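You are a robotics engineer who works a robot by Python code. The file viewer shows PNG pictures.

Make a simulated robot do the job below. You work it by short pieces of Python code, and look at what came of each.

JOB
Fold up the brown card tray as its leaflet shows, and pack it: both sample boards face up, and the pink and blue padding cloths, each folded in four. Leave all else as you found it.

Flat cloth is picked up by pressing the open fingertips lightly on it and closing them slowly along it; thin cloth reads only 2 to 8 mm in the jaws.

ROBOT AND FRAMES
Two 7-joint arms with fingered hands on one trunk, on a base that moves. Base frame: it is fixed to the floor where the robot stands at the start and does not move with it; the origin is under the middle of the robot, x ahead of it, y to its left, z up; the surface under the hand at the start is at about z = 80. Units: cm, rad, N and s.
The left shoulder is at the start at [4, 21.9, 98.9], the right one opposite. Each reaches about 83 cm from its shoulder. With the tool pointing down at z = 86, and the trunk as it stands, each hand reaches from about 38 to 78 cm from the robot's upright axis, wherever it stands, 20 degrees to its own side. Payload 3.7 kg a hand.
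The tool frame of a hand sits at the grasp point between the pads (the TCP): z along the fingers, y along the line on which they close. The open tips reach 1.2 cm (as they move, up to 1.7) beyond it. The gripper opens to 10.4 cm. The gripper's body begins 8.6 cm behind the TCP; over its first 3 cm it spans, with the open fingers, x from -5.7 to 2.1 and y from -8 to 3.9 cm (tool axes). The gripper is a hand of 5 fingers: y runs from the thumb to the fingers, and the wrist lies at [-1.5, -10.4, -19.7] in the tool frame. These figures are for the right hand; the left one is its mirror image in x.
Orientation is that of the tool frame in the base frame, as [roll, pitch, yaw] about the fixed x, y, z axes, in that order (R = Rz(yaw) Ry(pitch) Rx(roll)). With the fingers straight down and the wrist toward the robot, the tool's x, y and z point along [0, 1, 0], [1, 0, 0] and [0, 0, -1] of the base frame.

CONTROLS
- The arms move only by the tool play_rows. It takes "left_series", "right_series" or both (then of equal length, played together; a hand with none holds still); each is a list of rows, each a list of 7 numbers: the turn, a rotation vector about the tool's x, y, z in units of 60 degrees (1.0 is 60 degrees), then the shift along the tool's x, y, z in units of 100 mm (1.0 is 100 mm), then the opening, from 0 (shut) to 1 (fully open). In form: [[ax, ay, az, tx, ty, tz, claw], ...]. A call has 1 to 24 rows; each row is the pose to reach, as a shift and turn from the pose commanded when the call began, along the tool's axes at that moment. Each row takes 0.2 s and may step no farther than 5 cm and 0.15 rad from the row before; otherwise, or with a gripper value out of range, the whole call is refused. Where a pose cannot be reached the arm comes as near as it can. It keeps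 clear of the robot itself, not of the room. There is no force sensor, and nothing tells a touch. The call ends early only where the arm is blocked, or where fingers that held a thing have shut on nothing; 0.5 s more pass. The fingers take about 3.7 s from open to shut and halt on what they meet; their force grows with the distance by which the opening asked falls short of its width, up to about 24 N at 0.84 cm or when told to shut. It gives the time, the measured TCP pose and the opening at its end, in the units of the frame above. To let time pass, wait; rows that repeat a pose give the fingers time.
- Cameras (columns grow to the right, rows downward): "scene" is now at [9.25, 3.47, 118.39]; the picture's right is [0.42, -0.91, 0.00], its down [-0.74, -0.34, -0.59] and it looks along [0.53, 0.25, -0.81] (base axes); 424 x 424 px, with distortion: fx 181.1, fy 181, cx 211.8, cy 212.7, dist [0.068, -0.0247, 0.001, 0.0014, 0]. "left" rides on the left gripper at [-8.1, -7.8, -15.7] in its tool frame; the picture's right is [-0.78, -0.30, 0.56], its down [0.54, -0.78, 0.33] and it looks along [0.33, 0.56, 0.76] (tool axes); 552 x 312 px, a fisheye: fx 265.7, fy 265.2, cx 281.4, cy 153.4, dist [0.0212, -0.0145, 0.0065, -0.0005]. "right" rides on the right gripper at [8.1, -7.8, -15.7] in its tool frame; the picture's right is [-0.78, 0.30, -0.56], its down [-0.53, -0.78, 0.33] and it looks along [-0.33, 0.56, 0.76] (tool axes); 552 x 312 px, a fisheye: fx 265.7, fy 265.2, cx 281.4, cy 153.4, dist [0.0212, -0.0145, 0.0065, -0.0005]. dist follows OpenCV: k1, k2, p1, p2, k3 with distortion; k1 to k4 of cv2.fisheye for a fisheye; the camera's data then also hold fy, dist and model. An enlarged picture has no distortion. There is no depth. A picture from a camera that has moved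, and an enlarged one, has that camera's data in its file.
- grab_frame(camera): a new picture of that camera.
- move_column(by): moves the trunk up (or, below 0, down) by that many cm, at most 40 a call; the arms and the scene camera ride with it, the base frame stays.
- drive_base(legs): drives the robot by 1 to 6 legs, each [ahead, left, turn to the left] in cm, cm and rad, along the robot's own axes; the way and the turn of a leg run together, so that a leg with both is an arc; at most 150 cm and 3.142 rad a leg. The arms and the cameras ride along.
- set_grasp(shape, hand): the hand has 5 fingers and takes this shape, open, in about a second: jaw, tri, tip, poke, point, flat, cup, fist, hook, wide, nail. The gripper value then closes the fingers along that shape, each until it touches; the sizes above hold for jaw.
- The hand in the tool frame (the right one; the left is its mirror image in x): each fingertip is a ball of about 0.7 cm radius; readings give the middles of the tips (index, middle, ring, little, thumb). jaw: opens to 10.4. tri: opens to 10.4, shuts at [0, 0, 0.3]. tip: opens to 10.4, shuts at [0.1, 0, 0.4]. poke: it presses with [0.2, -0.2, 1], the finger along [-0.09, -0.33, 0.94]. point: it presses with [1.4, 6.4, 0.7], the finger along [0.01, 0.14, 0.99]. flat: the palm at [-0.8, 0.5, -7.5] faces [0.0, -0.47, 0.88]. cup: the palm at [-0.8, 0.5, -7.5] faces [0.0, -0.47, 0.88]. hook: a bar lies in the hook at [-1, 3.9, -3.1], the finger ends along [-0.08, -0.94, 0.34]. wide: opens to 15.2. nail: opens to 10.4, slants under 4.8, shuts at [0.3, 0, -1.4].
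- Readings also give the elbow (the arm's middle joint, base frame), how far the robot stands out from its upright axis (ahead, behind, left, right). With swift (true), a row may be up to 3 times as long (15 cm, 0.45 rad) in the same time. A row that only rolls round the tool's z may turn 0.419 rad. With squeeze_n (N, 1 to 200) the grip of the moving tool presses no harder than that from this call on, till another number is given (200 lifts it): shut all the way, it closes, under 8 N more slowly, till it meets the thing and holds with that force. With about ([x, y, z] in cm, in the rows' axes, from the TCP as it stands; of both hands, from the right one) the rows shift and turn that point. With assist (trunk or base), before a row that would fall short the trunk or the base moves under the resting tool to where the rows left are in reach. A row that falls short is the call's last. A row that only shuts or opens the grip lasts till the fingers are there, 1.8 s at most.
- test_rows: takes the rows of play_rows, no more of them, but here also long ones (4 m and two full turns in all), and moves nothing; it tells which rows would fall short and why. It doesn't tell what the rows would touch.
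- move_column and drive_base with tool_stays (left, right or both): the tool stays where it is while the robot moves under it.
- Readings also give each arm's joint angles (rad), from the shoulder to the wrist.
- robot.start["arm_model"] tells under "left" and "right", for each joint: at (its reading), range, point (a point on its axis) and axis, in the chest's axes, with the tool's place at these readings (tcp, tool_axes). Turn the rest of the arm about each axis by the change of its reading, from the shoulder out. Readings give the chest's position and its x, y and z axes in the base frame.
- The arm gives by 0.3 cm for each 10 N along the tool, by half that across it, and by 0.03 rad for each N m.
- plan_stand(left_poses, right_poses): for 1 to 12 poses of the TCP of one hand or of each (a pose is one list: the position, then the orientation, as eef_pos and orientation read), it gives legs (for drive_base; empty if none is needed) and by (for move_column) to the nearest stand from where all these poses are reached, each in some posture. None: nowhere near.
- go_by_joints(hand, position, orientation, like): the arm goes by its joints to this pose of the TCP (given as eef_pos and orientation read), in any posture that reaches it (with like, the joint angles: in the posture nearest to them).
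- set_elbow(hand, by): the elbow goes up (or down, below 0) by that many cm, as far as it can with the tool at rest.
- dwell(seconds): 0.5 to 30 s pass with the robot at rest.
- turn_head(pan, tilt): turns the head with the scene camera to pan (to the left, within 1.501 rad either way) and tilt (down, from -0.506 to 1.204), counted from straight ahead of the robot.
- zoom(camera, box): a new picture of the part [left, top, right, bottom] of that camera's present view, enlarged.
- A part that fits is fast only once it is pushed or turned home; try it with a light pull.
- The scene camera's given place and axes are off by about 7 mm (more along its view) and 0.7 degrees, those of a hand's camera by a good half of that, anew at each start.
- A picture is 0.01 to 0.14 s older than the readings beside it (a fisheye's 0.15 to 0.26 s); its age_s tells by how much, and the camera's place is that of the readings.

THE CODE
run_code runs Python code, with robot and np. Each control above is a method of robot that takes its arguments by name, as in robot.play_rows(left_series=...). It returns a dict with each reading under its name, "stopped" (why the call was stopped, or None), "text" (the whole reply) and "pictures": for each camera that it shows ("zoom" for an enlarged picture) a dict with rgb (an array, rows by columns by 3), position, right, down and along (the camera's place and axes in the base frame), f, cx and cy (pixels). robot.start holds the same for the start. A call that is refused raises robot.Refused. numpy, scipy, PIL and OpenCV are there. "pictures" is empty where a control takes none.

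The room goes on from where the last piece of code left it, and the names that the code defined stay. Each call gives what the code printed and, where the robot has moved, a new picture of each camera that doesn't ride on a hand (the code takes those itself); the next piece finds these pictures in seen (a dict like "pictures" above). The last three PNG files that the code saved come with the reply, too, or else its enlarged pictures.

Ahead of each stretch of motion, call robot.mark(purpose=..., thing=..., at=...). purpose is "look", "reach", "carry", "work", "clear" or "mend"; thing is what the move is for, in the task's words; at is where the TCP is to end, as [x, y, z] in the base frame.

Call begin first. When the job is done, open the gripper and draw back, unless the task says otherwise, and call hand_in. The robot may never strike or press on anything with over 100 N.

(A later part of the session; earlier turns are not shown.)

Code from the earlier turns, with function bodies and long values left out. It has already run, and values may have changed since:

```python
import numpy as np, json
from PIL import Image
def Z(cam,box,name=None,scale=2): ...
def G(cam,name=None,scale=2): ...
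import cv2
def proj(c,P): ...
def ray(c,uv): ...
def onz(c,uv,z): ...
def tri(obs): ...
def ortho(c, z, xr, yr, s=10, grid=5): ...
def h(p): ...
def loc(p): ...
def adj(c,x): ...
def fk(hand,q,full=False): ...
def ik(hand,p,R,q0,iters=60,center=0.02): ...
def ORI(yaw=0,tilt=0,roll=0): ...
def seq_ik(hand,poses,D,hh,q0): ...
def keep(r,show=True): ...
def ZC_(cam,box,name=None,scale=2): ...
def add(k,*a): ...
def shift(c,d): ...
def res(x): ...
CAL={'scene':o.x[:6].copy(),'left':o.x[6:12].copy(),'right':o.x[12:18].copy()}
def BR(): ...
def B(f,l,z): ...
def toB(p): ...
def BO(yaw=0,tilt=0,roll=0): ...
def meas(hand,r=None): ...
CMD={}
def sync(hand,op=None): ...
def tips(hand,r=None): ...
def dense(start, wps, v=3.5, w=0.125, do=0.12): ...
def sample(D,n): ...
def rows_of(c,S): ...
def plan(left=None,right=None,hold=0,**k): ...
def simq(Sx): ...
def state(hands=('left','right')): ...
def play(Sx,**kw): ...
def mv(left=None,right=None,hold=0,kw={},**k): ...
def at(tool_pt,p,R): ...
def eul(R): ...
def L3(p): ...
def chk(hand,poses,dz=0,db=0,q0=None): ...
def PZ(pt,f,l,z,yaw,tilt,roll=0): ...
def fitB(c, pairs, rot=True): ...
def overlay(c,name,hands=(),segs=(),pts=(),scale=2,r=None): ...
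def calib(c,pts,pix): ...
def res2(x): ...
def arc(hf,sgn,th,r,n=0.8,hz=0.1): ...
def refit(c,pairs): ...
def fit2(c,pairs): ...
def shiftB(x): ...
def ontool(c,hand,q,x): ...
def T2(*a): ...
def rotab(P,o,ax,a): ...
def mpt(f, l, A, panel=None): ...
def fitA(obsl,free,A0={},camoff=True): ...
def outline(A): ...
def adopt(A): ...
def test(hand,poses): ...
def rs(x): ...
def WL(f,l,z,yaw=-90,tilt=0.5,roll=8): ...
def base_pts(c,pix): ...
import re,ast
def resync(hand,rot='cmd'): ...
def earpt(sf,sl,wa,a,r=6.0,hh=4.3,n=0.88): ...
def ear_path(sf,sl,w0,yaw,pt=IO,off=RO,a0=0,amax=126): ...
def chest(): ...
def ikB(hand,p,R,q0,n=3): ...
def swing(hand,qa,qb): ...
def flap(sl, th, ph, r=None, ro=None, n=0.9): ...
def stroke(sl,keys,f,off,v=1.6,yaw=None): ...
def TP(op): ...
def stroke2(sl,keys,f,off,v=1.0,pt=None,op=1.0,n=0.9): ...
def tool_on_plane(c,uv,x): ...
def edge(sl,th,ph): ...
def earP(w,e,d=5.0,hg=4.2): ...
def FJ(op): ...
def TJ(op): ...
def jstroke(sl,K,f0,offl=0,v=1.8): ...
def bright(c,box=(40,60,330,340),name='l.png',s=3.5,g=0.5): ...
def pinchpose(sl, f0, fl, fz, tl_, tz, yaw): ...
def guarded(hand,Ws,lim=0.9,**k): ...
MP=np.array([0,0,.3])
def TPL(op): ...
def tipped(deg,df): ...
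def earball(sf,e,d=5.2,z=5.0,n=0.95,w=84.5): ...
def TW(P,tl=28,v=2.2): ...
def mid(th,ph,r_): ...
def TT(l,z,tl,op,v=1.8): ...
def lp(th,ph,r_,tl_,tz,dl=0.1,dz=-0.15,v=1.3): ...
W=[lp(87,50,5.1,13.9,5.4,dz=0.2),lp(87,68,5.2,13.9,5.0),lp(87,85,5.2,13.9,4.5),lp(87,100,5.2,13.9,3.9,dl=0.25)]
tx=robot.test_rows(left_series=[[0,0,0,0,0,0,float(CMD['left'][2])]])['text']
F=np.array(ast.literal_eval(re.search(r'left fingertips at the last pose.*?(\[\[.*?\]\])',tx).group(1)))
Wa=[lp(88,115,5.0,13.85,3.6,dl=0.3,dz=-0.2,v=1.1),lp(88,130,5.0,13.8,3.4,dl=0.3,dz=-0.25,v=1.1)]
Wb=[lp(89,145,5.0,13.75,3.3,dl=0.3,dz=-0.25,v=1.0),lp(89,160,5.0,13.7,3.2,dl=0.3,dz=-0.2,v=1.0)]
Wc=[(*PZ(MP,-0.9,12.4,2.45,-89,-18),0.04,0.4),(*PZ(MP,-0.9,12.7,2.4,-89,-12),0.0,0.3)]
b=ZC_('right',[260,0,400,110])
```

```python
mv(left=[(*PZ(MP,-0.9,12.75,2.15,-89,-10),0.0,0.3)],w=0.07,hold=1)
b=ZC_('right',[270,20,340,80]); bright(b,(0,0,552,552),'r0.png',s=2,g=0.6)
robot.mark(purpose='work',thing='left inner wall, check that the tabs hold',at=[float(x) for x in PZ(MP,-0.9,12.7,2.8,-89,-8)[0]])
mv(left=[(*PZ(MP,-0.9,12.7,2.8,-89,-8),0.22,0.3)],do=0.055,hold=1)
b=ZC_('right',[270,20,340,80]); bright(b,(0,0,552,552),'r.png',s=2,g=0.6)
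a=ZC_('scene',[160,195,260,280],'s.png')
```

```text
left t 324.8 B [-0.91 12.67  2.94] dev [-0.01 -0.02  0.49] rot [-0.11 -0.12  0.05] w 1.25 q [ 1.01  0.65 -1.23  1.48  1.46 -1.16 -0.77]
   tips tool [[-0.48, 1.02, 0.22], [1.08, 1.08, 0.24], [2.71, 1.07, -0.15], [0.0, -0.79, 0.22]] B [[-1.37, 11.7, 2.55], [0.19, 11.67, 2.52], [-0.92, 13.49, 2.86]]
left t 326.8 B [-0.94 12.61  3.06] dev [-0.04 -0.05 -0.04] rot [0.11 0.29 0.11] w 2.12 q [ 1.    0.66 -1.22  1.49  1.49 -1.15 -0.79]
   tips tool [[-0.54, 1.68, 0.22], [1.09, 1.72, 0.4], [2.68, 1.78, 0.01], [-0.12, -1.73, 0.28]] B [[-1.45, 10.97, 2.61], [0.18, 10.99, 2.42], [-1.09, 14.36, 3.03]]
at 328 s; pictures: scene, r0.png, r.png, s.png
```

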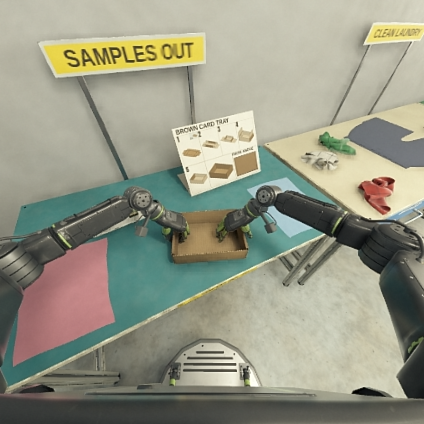

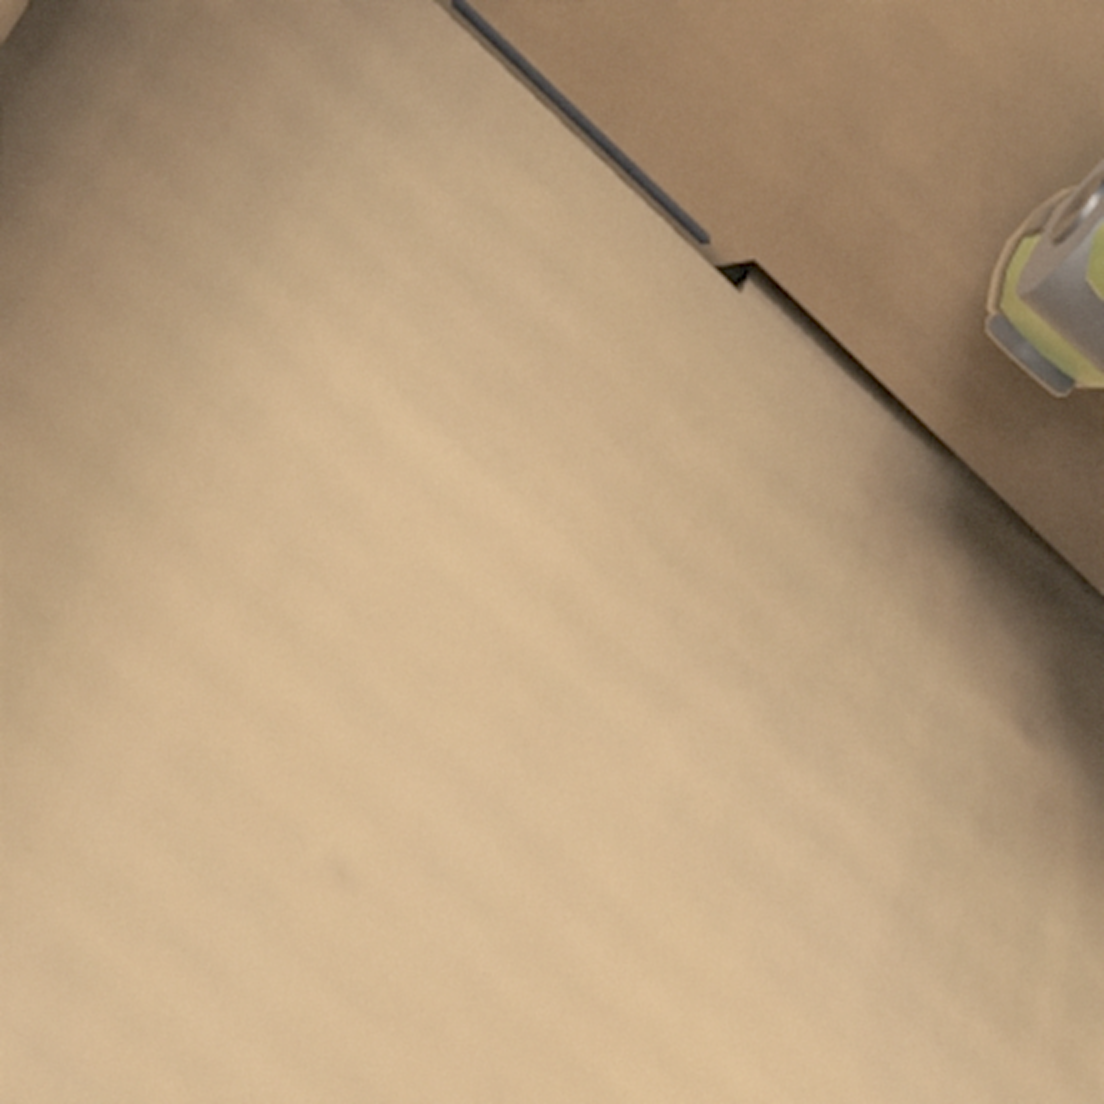

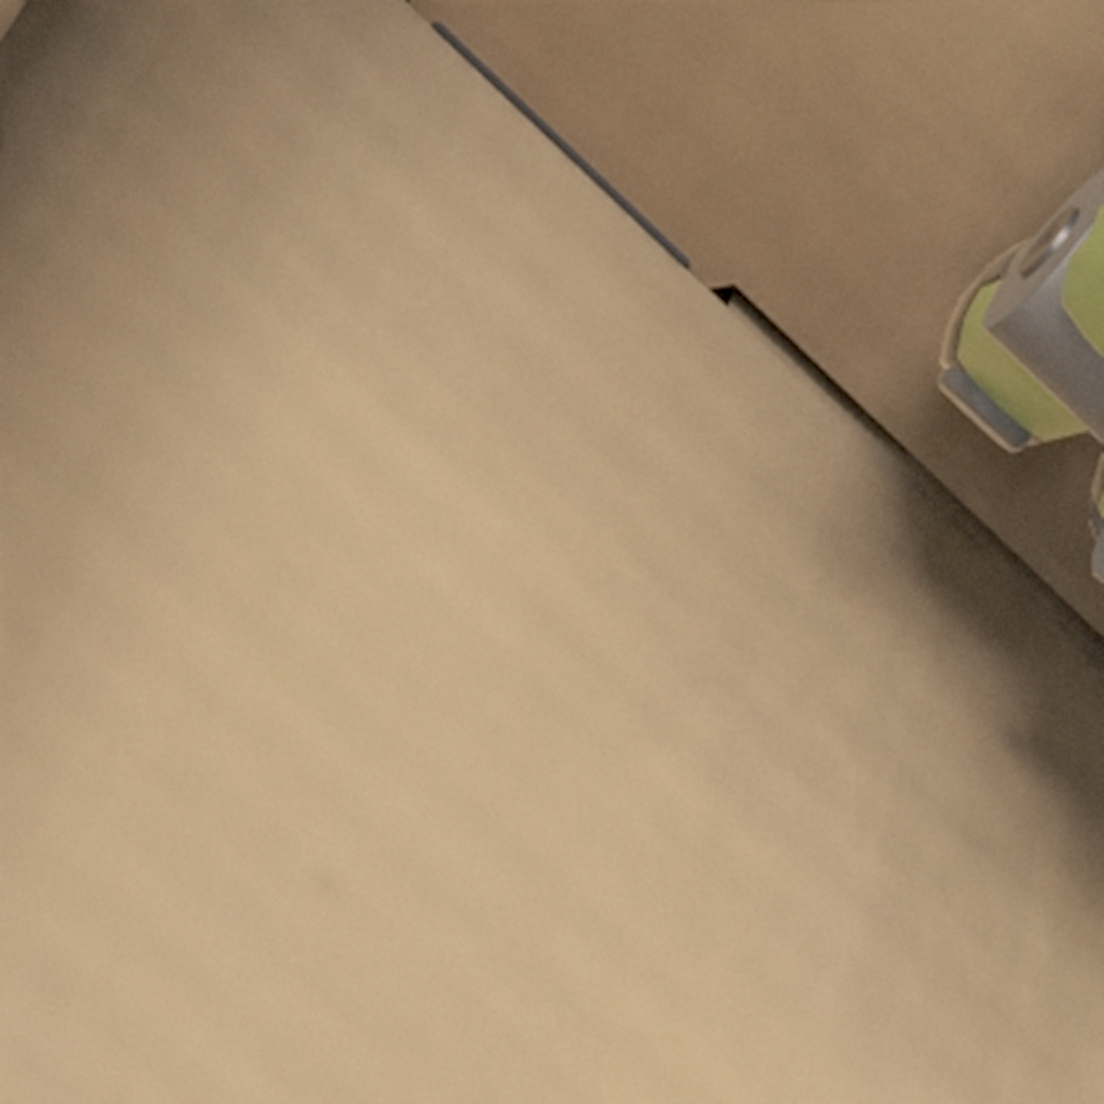

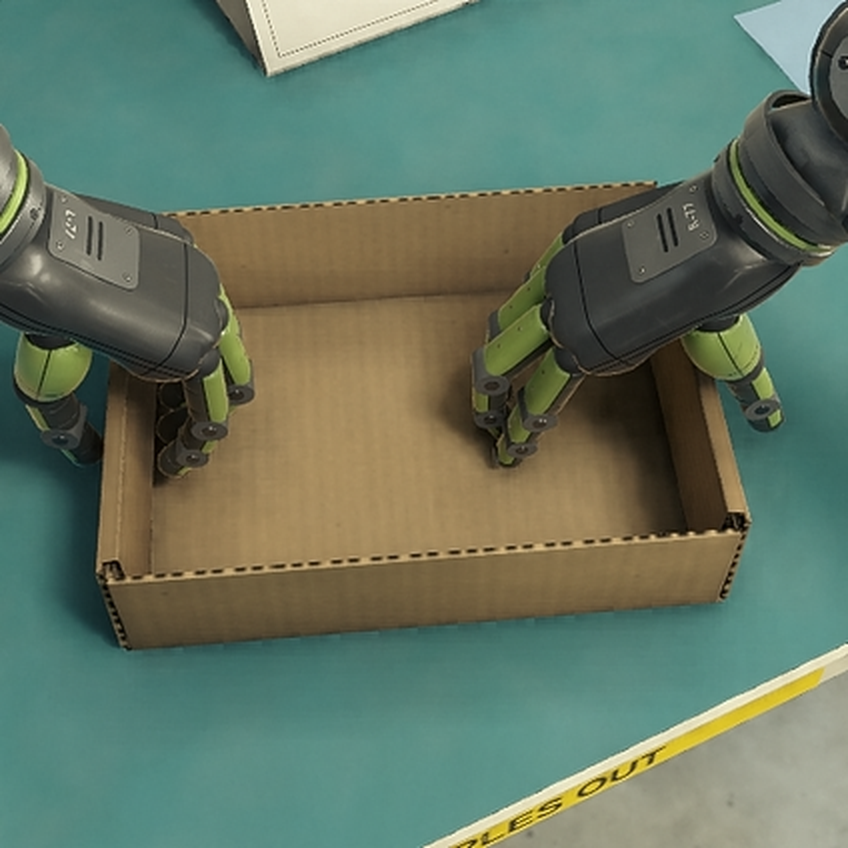

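```python
WLf=[(*PZ(FJ(.3),-1.0,10.6,8.3,-89,4),0.3,2.5),(*PZ(FJ(.3),-1.0,12.55,8.7,-89.5,14),0.3,1.6),(*PZ(FJ(.3),-1.0,12.55,7.7,-89.5,14),0.3,0.8)]
WR=[(*PZ(FJ(1),-1.0,-6.0,5.5,88,-4),1.0,2.8),(*PZ(FJ(1),-1.0,-9.5,9.0,89,-2),1.0,2.8),(*PZ(FJ(1),-1.0,-12.5,8.7,89.5,0),1.0,2.0),(*PZ(FJ(1),-1.0,-12.5,7.7,89.5,0),1.0,0.8)]
Sx=plan(left=WLf,right=WR); simq(Sx)
robot.mark(purpose='reach',thing='tops of the inner walls',at=[float(x) for x in WLf[-1][0]])
play(Sx); state()
c0=ZC_('left',[200,0,360,130]); b0=ZC_('right',[200,0,360,130])
a=ZC_('scene',[160,195,260,280],'s.png'); bright(c0,(0,0,552,552),'l.png',s=2,g=0.6); bright(b0,(0,0,552,552),'r.png',s=2,g=0.6)
```

```text
left 7 min margin 0.84 at 0 [ 0.8   0.8  -0.91  1.48  1.85 -1.12 -1.15]
right 7 min margin 0.71 at 5 [ 1.12  0.7  -1.21  1.3   1.83 -1.27 -1.22]
left t 330.5 B [-0.97 14.78  7.68] dev [ 0.05 -0.05  0.16] rot [-0.07 -0.    0.03] w 3.02 q [ 0.83  0.81 -0.96  1.5   1.88 -1.09 -1.15]
   tips tool [[-0.56, 2.27, 0.41], [1.06, 2.25, 0.45], [2.65, 2.33, 0.0], [-0.02, -2.3, 0.3]] B [[-1.51, 12.48, 7.83], [0.11, 12.5, 7.79], [-1.01, 16.94, 6.83]]
right t 330.5 B [ -0.99 -18.54   8.17] dev [ 0.06 -0.14  0.09] rot [ 0.2  -0.17  0.08] w 9.69 q [ 1.19  0.73 -1.33  1.3   1.92 -1.21 -1.25]
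   tips tool [[0.71, 5.8, 0.33], [-1.06, 5.92, 0.38], [-2.7, 5.92, -0.03], [-0.08, -5.86, 0.23]] B [[-1.66, -12.73, 7.86], [0.11, -12.63, 7.81], [-0.96, -24.4, 7.92]]
at 332 s; pictures: scene, s.png, l.png, r.png
```

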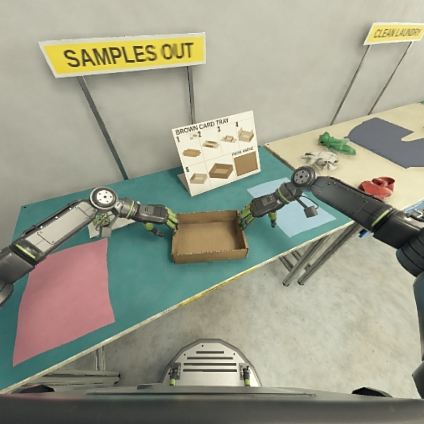

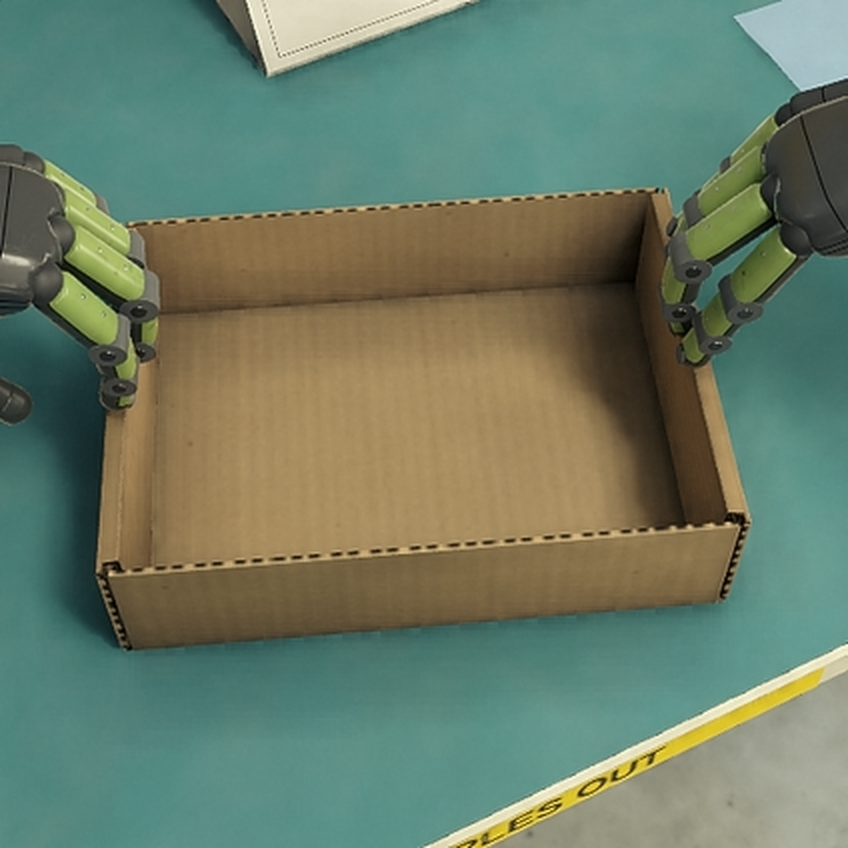

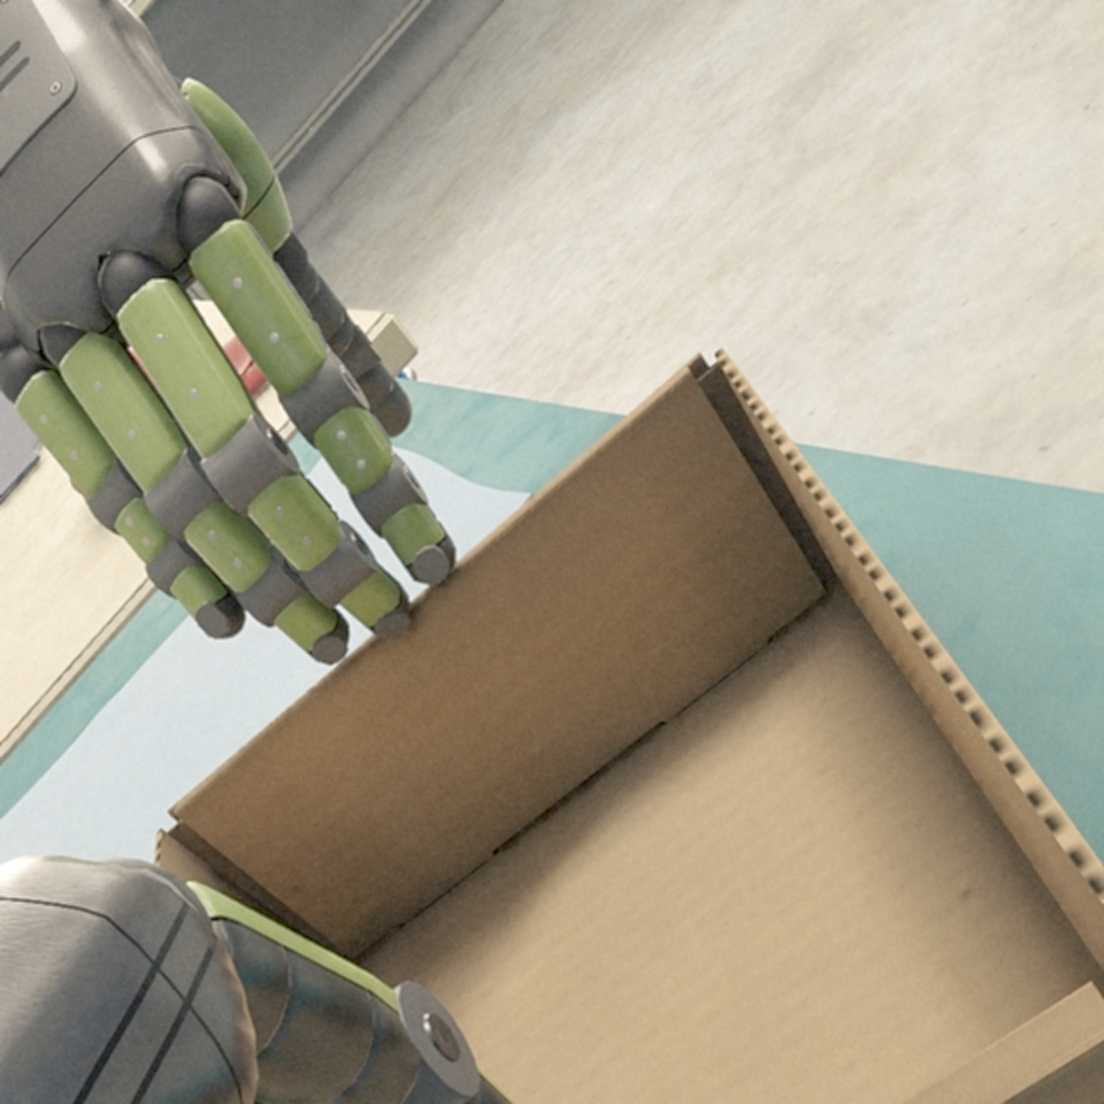

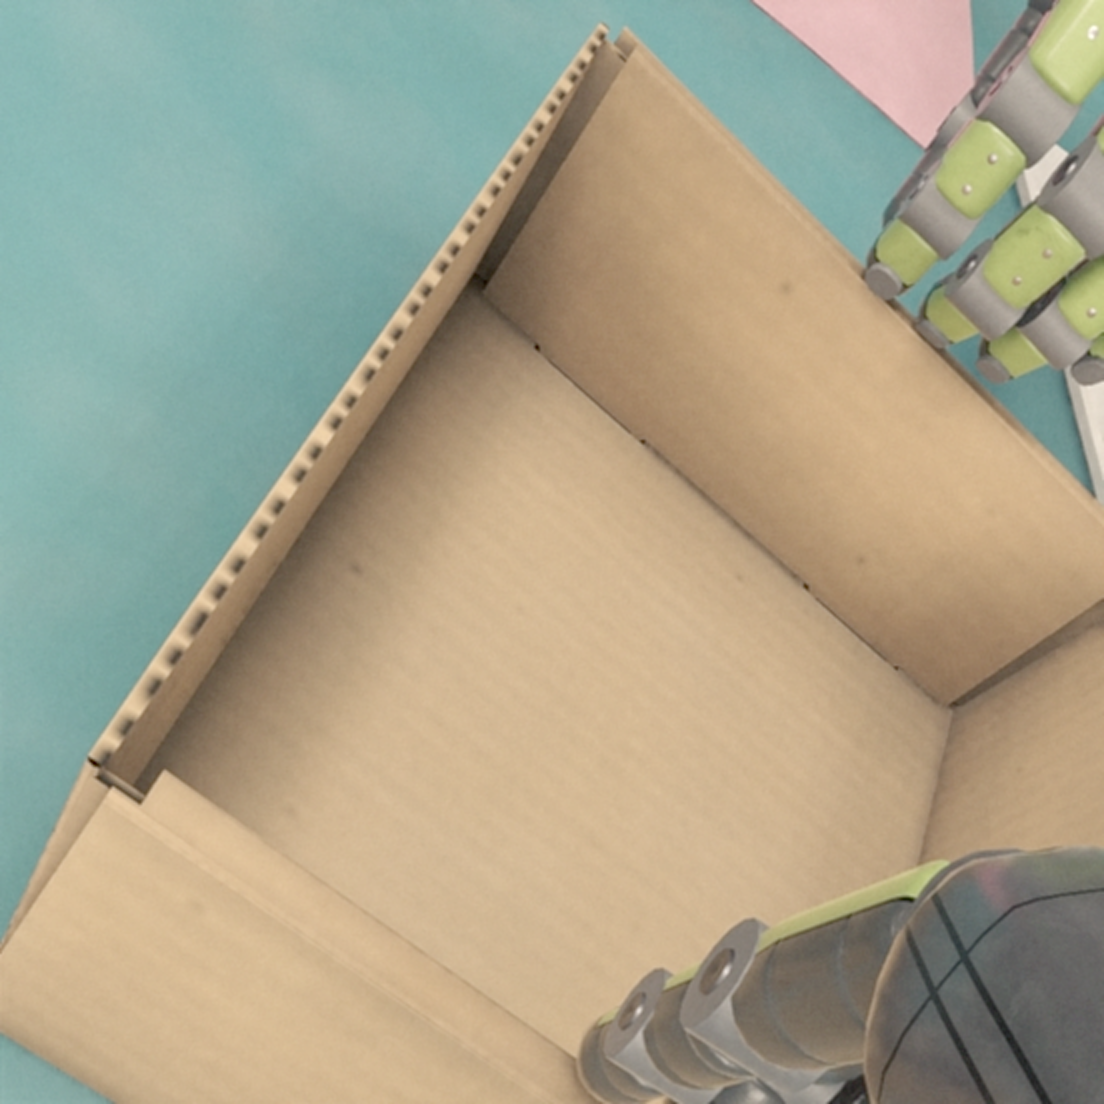

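```python
c1=ZC_('left',[290,55,330,85]); 
WLf=[(*PZ(FJ(.3),-1.0,12.55,7.1,-89.5,14),0.3,0.4)]; WR=[(*PZ(FJ(1),-1.0,-12.5,7.05,89.5,0),1.0,0.4)]
robot.mark(purpose='work',thing='tops of the inner walls, pressed home',at=[float(x) for x in WLf[-1][0]])
mv(left=WLf,right=WR)
c2=ZC_('left',[290,55,330,85]); b2=ZC_('right',[265,35,305,65])
Image.fromarray(np.clip((np.hstack([c1['rgb'],c2['rgb'],b2['rgb']])/255.)**0.6*255,0,255).astype(np.uint8)).save('l.png')
```

```text
left t 334.9 B [-0.9  14.73  7.57] dev [ 0.12 -0.1   0.65] rot [-0.58 -0.29  0.15] w 3.1 q [ 0.83  0.81 -0.95  1.48  1.89 -1.08 -1.16]
   tips tool [[-0.56, 2.27, 0.41], [1.03, 2.2, 0.28], [2.65, 2.33, 0.0], [-0.02, -2.3, 0.3]] B [[-1.43, 12.43, 7.74], [0.16, 12.55, 7.86], [-0.94, 16.88, 6.7]]
right t 334.9 B [ -1.05 -18.47   7.9 ] dev [ 0.   -0.07  0.47] rot [ 0.83 -0.41  0.09] w 9.6 q [ 1.18  0.73 -1.32  1.29  1.92 -1.21 -1.26]
   tips tool [[0.55, 5.89, 0.21], [-1.23, 5.96, 0.29], [-2.7, 5.92, -0.03], [-0.08, -5.86, 0.23]] B [[-1.55, -12.58, 7.77], [0.23, -12.52, 7.71], [-1.01, -24.33, 7.59]]
at 335 s; pictures: scene, l.png
```

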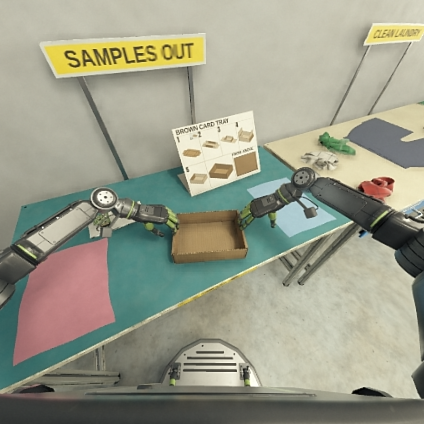

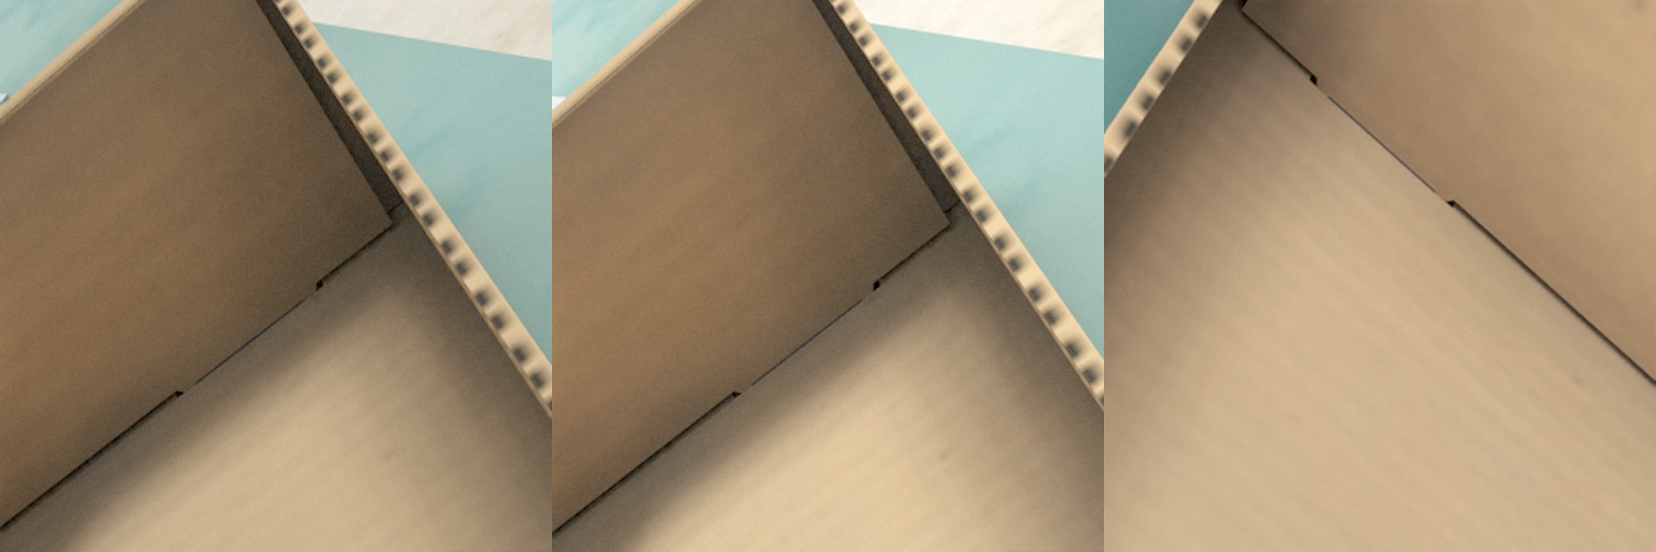

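```python
a=ZC_('scene',[80,190,160,250],'s.png')
b=ZC_('right',[300,0,400,100],'r.png')
c=GC=adj(G('left'),CAL['left']) if 'G' in globals() else None
Image.fromarray(cv2.resize(c['rgb'],None,fx=2,fy=2,interpolation=cv2.INTER_CUBIC)).save('l.png')
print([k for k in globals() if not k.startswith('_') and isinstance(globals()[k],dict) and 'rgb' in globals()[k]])
```

```text
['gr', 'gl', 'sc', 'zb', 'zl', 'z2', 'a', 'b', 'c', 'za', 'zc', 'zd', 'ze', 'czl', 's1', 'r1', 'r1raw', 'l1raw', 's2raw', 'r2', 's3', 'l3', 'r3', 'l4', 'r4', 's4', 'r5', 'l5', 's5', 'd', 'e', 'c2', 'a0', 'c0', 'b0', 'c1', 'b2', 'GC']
at 335 s; pictures: s.png, r.png, l.png
```

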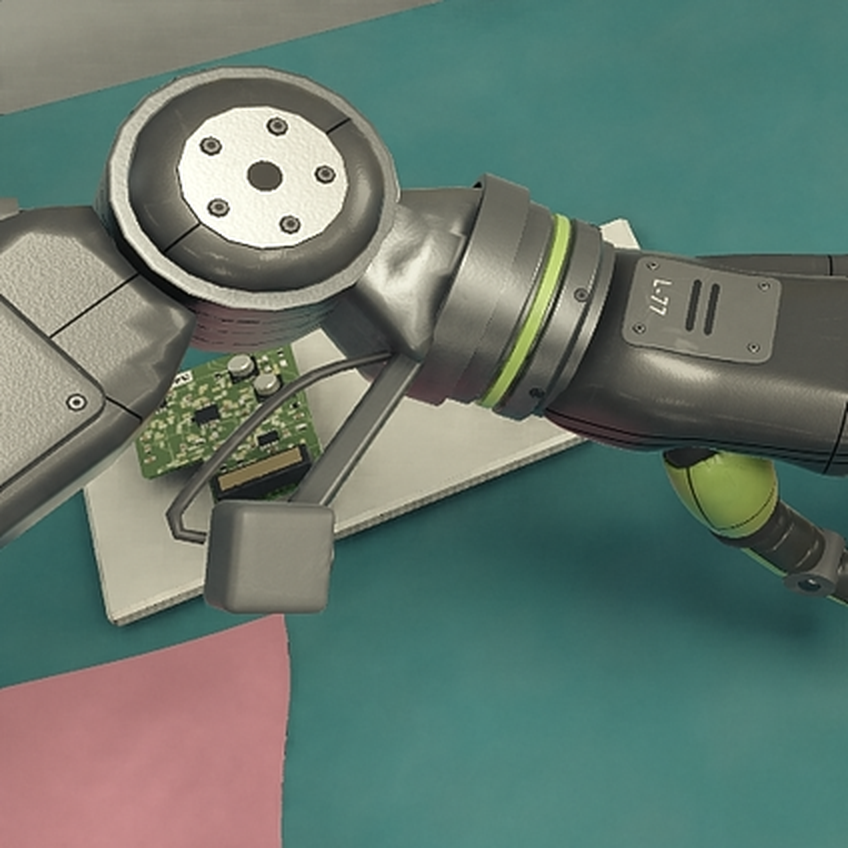

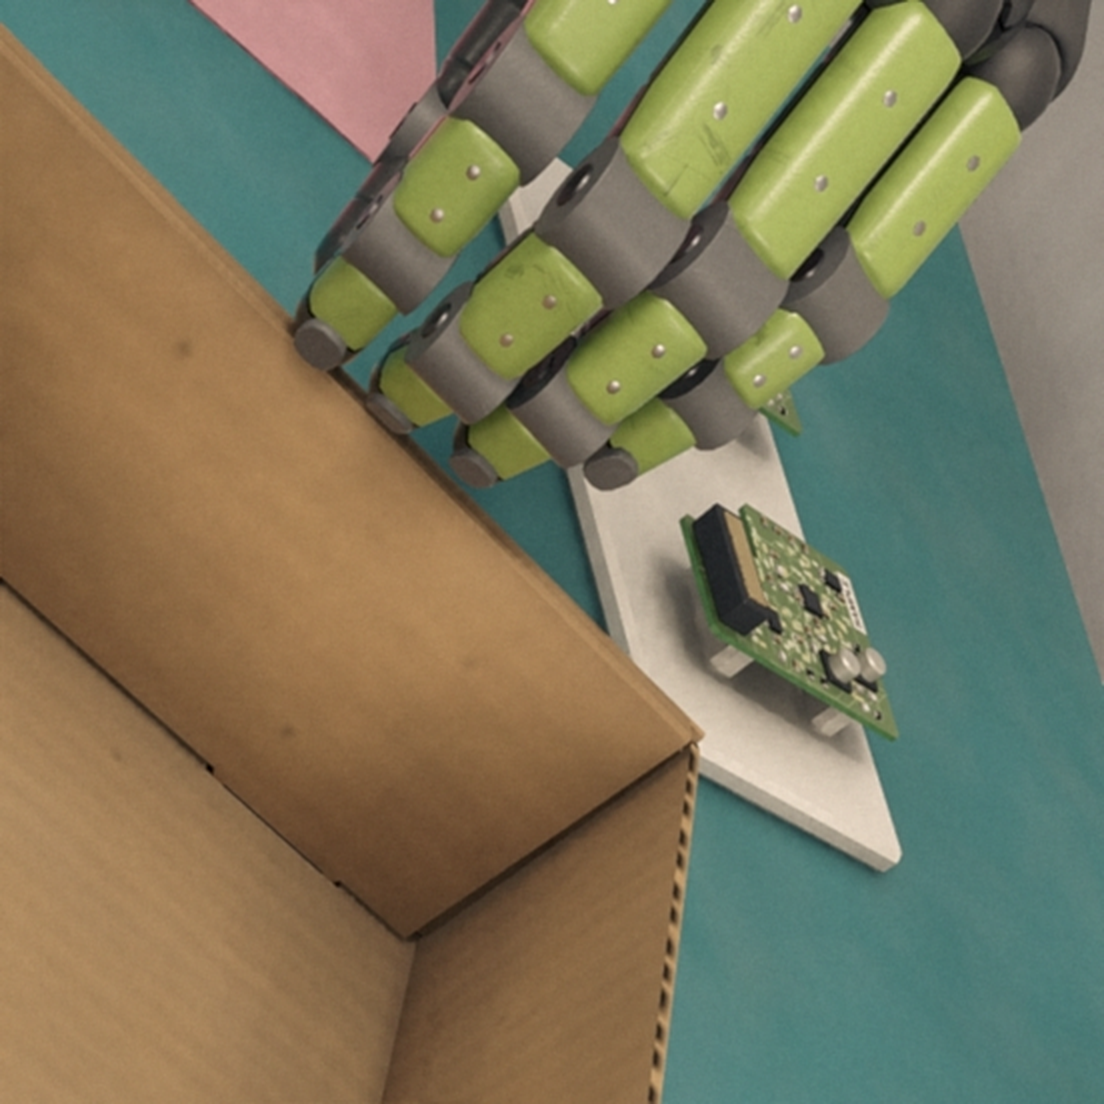

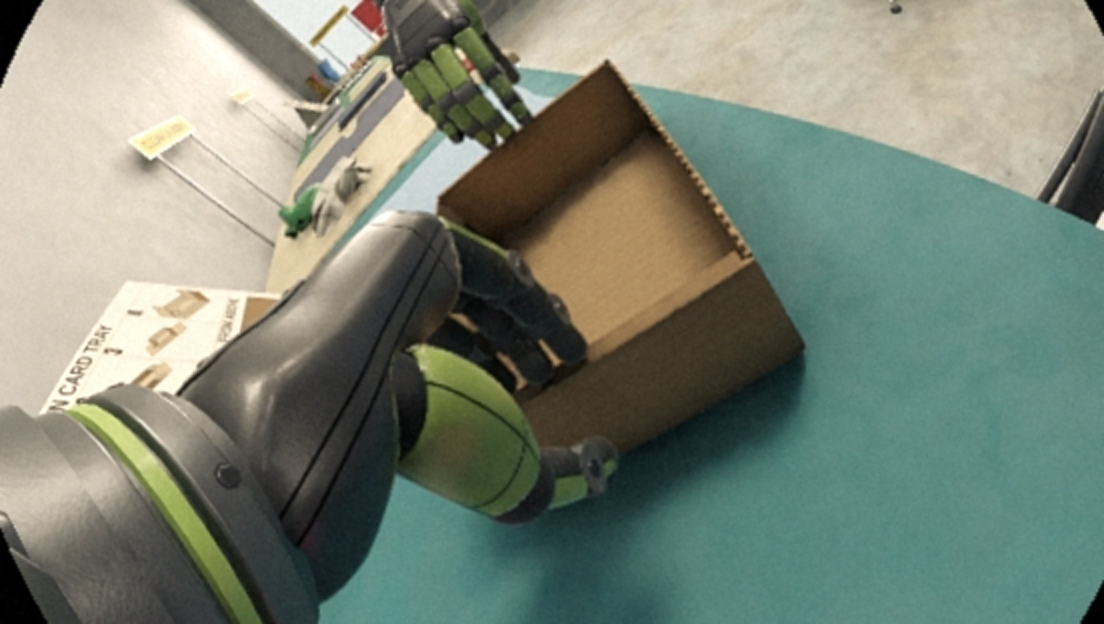

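```python
for nm,cam,pts in [('b1',b,[(682,519),(718,637),(898,737),(745,505),(842,572)]),('b2',a,[(142,476),(290,345),(326,468),(215,500)]),('plate',b,[(900,857),(558,160)])]:
    print(nm,[onz(cam,h(q),81.4 if nm!='plate' else 80.4).round(1).tolist() for q in pts])
print(onz(a,h((113,618)),80.4),onz(a,h((625,220)),80.4))
print(meas('left')[0],meas('right')[0])
pl,Rl=CMD['left'][0],CMD['left'][1]
WLf=[(pl+[0,0,3],Rl,0.4,2.0),(np.array([52,39,93]),ORI(-60,8),0.7),(np.array([63.5,43,89.5]),ORI(-5,0),0.95)]
pr,Rr=CMD['right'][0],CMD['right'][1]
WR=[(pr+[0,0,3],Rr,1.0,2.0),(pr+[-5,-4,7],BO(70,0),1.0)]
Sx=plan(left=WLf,right=WR,v=4,w=0.13); simq(Sx)
print(robot.test_rows(left_series=rows_of(CMD['left'],Sx['left']))['text'])
```

```text
b1 [[60.9, 45.2, 81.4], [61.6, 41.4, 81.4], [69.7, 42.9, 81.4], [64.2, 48.1, 81.4], [68.7, 48.6, 81.4]]
b2 [[62.5, 58.4, 81.4], [67.3, 52.9, 81.4], [60.1, 52.1, 81.4], [60.2, 55.9, 81.4]]
plate [[70.4, 39.7, 80.4], [59.8, 60.1, 80.4]]
[56.94 59.9  80.4 ] [70.24 39.73 80.4 ]
[42.42 32.57 87.29] [31.76  1.12 87.62]
left 16 min margin 0.80 at 15 [ 1.01  0.73 -0.97  1.29  0.67 -1.18  0.82]
right 16 min margin 0.68 at 5 [ 1.08  0.99 -1.07  1.63  1.77 -1.2  -0.82]
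every row is in reach
left fingertips at the last pose, as now bent (base frame): [[65.8, 42.3, 89.1], [65.8, 44.0, 89.2], [66.0, 45.5, 89.5], [66.4, 47.1, 90.7], [61.2, 43.2, 89.2]]
at 335 s; pictures: scene
```

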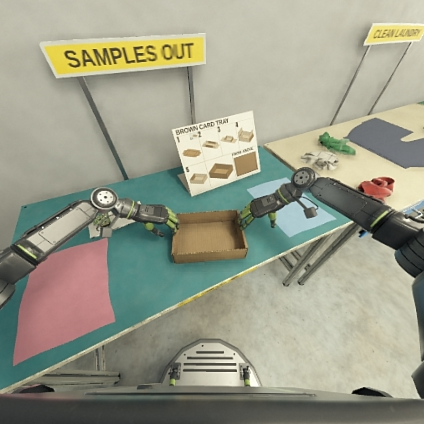

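```python
import inspect
print(WLf, WR)
print(CMD)
c=ZC_('scene',[70,170,170,260],'a.png')
```

```text
[(array([42.34, 32.7 , 89.64]), array([[ 0.95, -0.3 , -0.07],
       [-0.31, -0.92, -0.23],
       [ 0.  ,  0.24, -0.97]]), 0.4, 2.0), (array([52, 39, 93]), array([[ 0.87,  0.5 ,  0.07],
       [ 0.5 , -0.86, -0.12],
       [ 0.  ,  0.14, -0.99]]), 0.7), (array([63.5, 43. , 89.5]), array([[ 0.09,  1.  ,  0.  ],
       [ 1.  , -0.09,  0.  ],
       [ 0.  ,  0.  , -1.  ]]), 0.95)] [(array([31.78,  1.19, 90.15]), array([[-0.95,  0.33,  0.  ],
       [ 0.33,  0.95,  0.  ],
       [ 0.  ,  0.  , -1.  ]]), 1.0, 2.0), (array([26.78, -2.81, 94.15]), array([[-0.78,  0.62,  0.  ],
       [ 0.62,  0.78,  0.  ],
       [ 0.  ,  0.  , -1.  ]]), 1.0)]
{'left': [array([42.34, 32.7 , 86.64]), array([[ 0.95, -0.3 , -0.07],
       [-0.31, -0.92, -0.23],
       [ 0.  ,  0.24, -0.97]]), np.float64(0.3)], 'right': [array([31.78,  1.19, 87.15]), array([[-0.95,  0.33,  0.  ],
       [ 0.33,  0.95,  0.  ],
       [ 0.  ,  0.  , -1.  ]]), np.float64(1.0)]}
at 335 s; pictures: a.png
```

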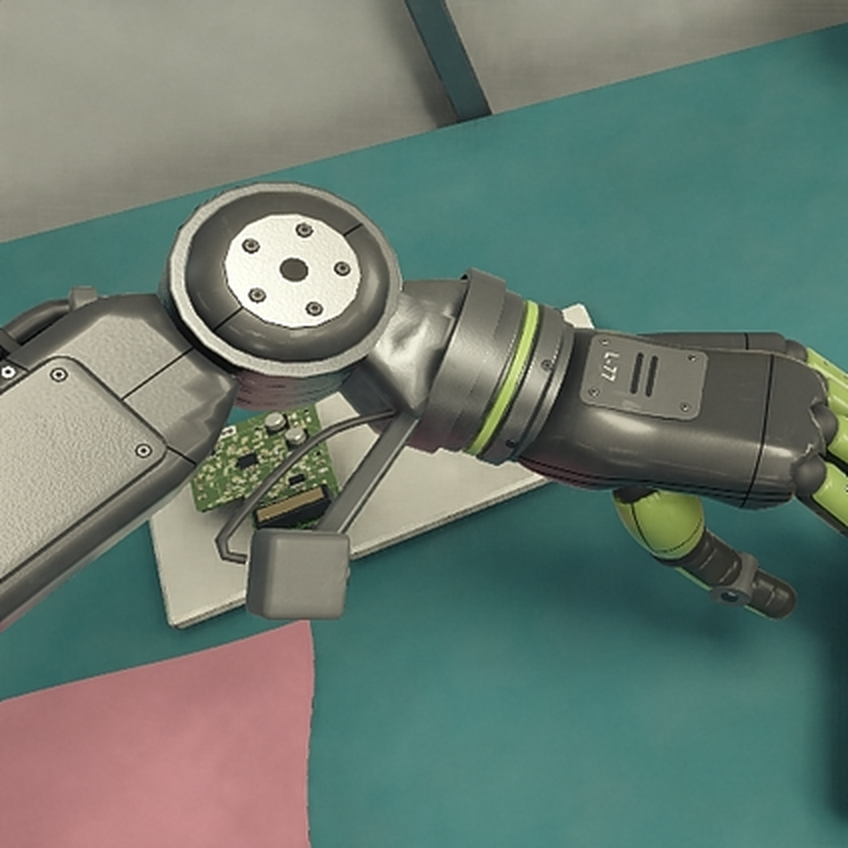

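```python
c=G('scene'); Image.fromarray(c['rgb']).resize((848,848),Image.LANCZOS).save('a.png')
uv=proj(adj(c,CAL['scene']),np.array([[64.3,16.2,80],[68,-25,80],[72,16,100],[75,-25,100]])); print(uv)
x0,y0=uv.min(0)-8; x1,y1=uv.max(0)+8
c2=ZC_('scene',[int(x0),int(y0),int(x1),int(y1)],'b.png')
```

```text
[[191.58 196.24]
 [259.5  171.54]
 [182.1  150.45]
 [260.1  129.64]]
at 335 s; pictures: a.png, b.png
```

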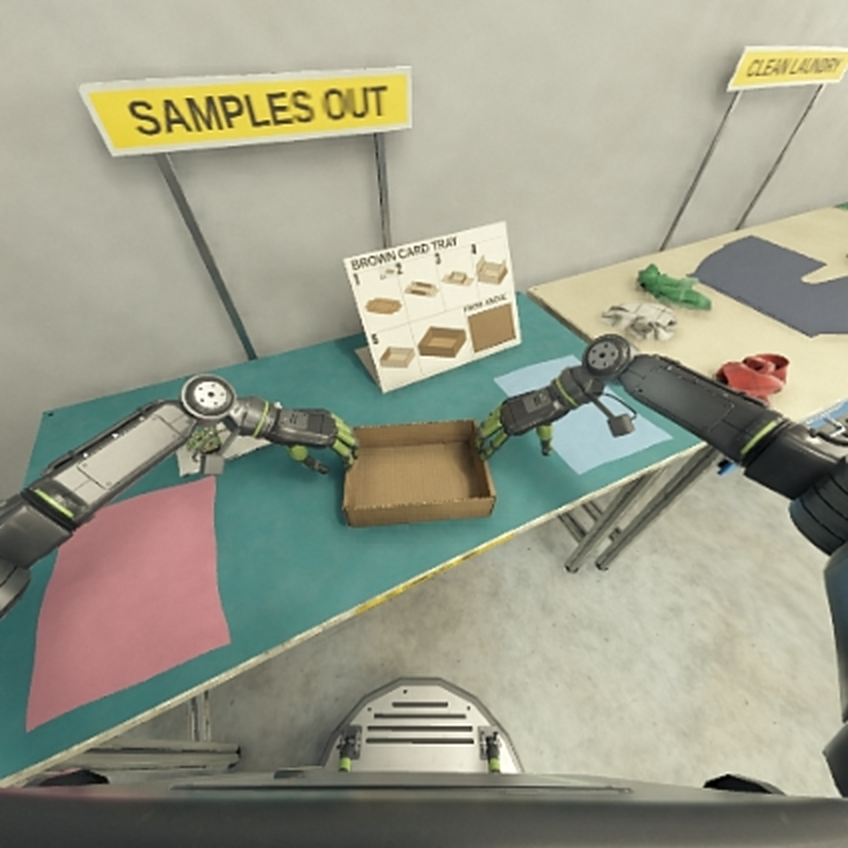

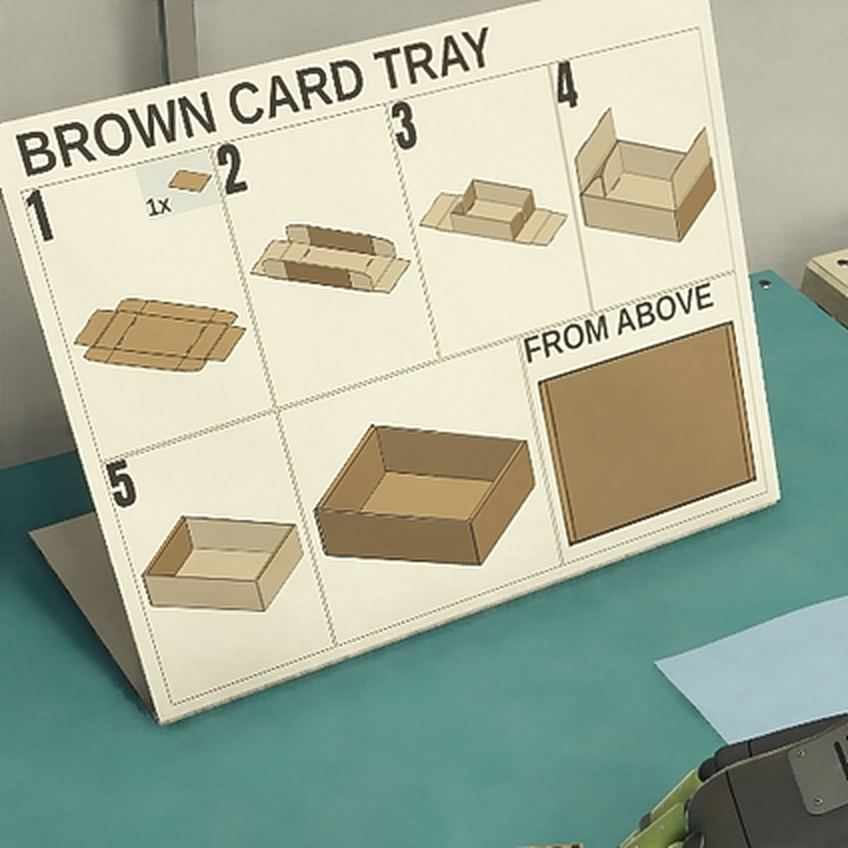

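```python
WLf[-1]=(np.array([63.5,43.8,89.5]),ORI(6,0),0.95)
Sx=plan(left=WLf,right=WR,do=0.055); simq(Sx)
print(robot.test_rows(**{hd+'_series':rows_of(CMD[hd],S_[:24]) for hd,S_ in Sx.items()})['text'][:300])
robot.mark(purpose='reach',thing='sample board 1',at=[63.5,43.8,89.5])
ok=play(Sx); state()
c=adj(G('left'),CAL['left']); Image.fromarray(c['rgb']).resize((1104,624),Image.LANCZOS).save('a.png')
cl=c
```

```text
left 18 min margin 0.69 at 17 [ 1.02  0.7  -0.96  1.29  0.58 -1.29  1.01]
right 18 min margin 0.68 at 5 [ 1.07  0.99 -1.06  1.63  1.76 -1.2  -0.82]
every row is in reach
left fingertips at the last pose, as now bent (base frame): [[65.9, 43.5, 89.1], [65.6, 45.2, 89.2], [65.5, 46.8, 89.5], [65.5, 48.4, 90.7], [61.2, 43.6, 89.2]]
right fingertips at the last pose, as now bent (base frame): [[30.0, 2.1, 93.8], [31.4, 1.2, 93.7], [32.7, 0.2, 94.1]
left t 340.2 B [15.54 32.05  9.73] dev [ 0.   -0.01 -0.05] rot [-0.09  0.19  0.09] w 9.74 q [ 1.06  0.73 -1.04  1.31  0.62 -1.28  1.05]
   tips tool [[-0.68, 5.59, 0.39], [1.06, 5.69, 0.44], [2.77, 5.73, -0.03], [0.05, -5.7, 0.22]] B [[20.91, 33.76, 9.32], [20.28, 35.38, 9.27], [10.34, 29.73, 9.53]]
right t 340.2 B [ -4.46 -23.83  14.46] dev [ 0.07 -0.05  0.03] rot [-0.1   0.34  0.27] w 9.86 q [ 1.24  1.03 -1.31  1.64  1.87 -1.1  -0.85]
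   tips tool [[0.51, 5.82, 0.33], [-1.15, 5.89, 0.41], [-2.7, 5.92, -0.03], [-0.08, -5.86, 0.23]] B [[-2.97, -18.18, 14.11], [-1.39, -18.67, 14.02], [-6.36, -29.37, 14.25]]
at 340 s; pictures: scene, a.png
```

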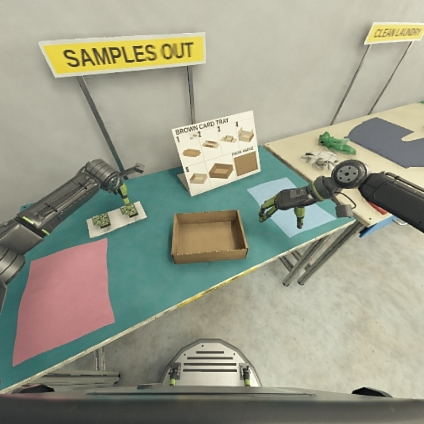

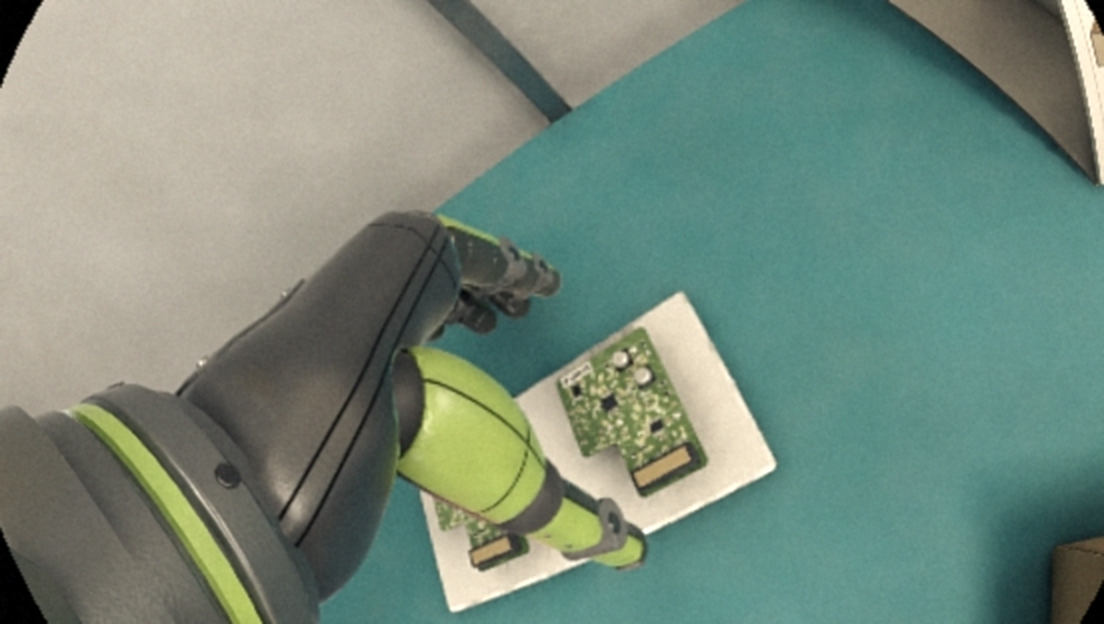

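```python
cl1=ZC_('left',[260,130,400,270],'a.png')
cs1=ZC_('scene',[82,186,152,256],'b.png')
print(cl1['position'],cs1['position'], cl1['rgb'].shape, cs1['rgb'].shape)
```

```text
[ 56.38  34.99 105.47] [  1.9   32.76 141.04] (552, 552, 3) (424, 424, 3)
at 340 s; pictures: a.png, b.png
```

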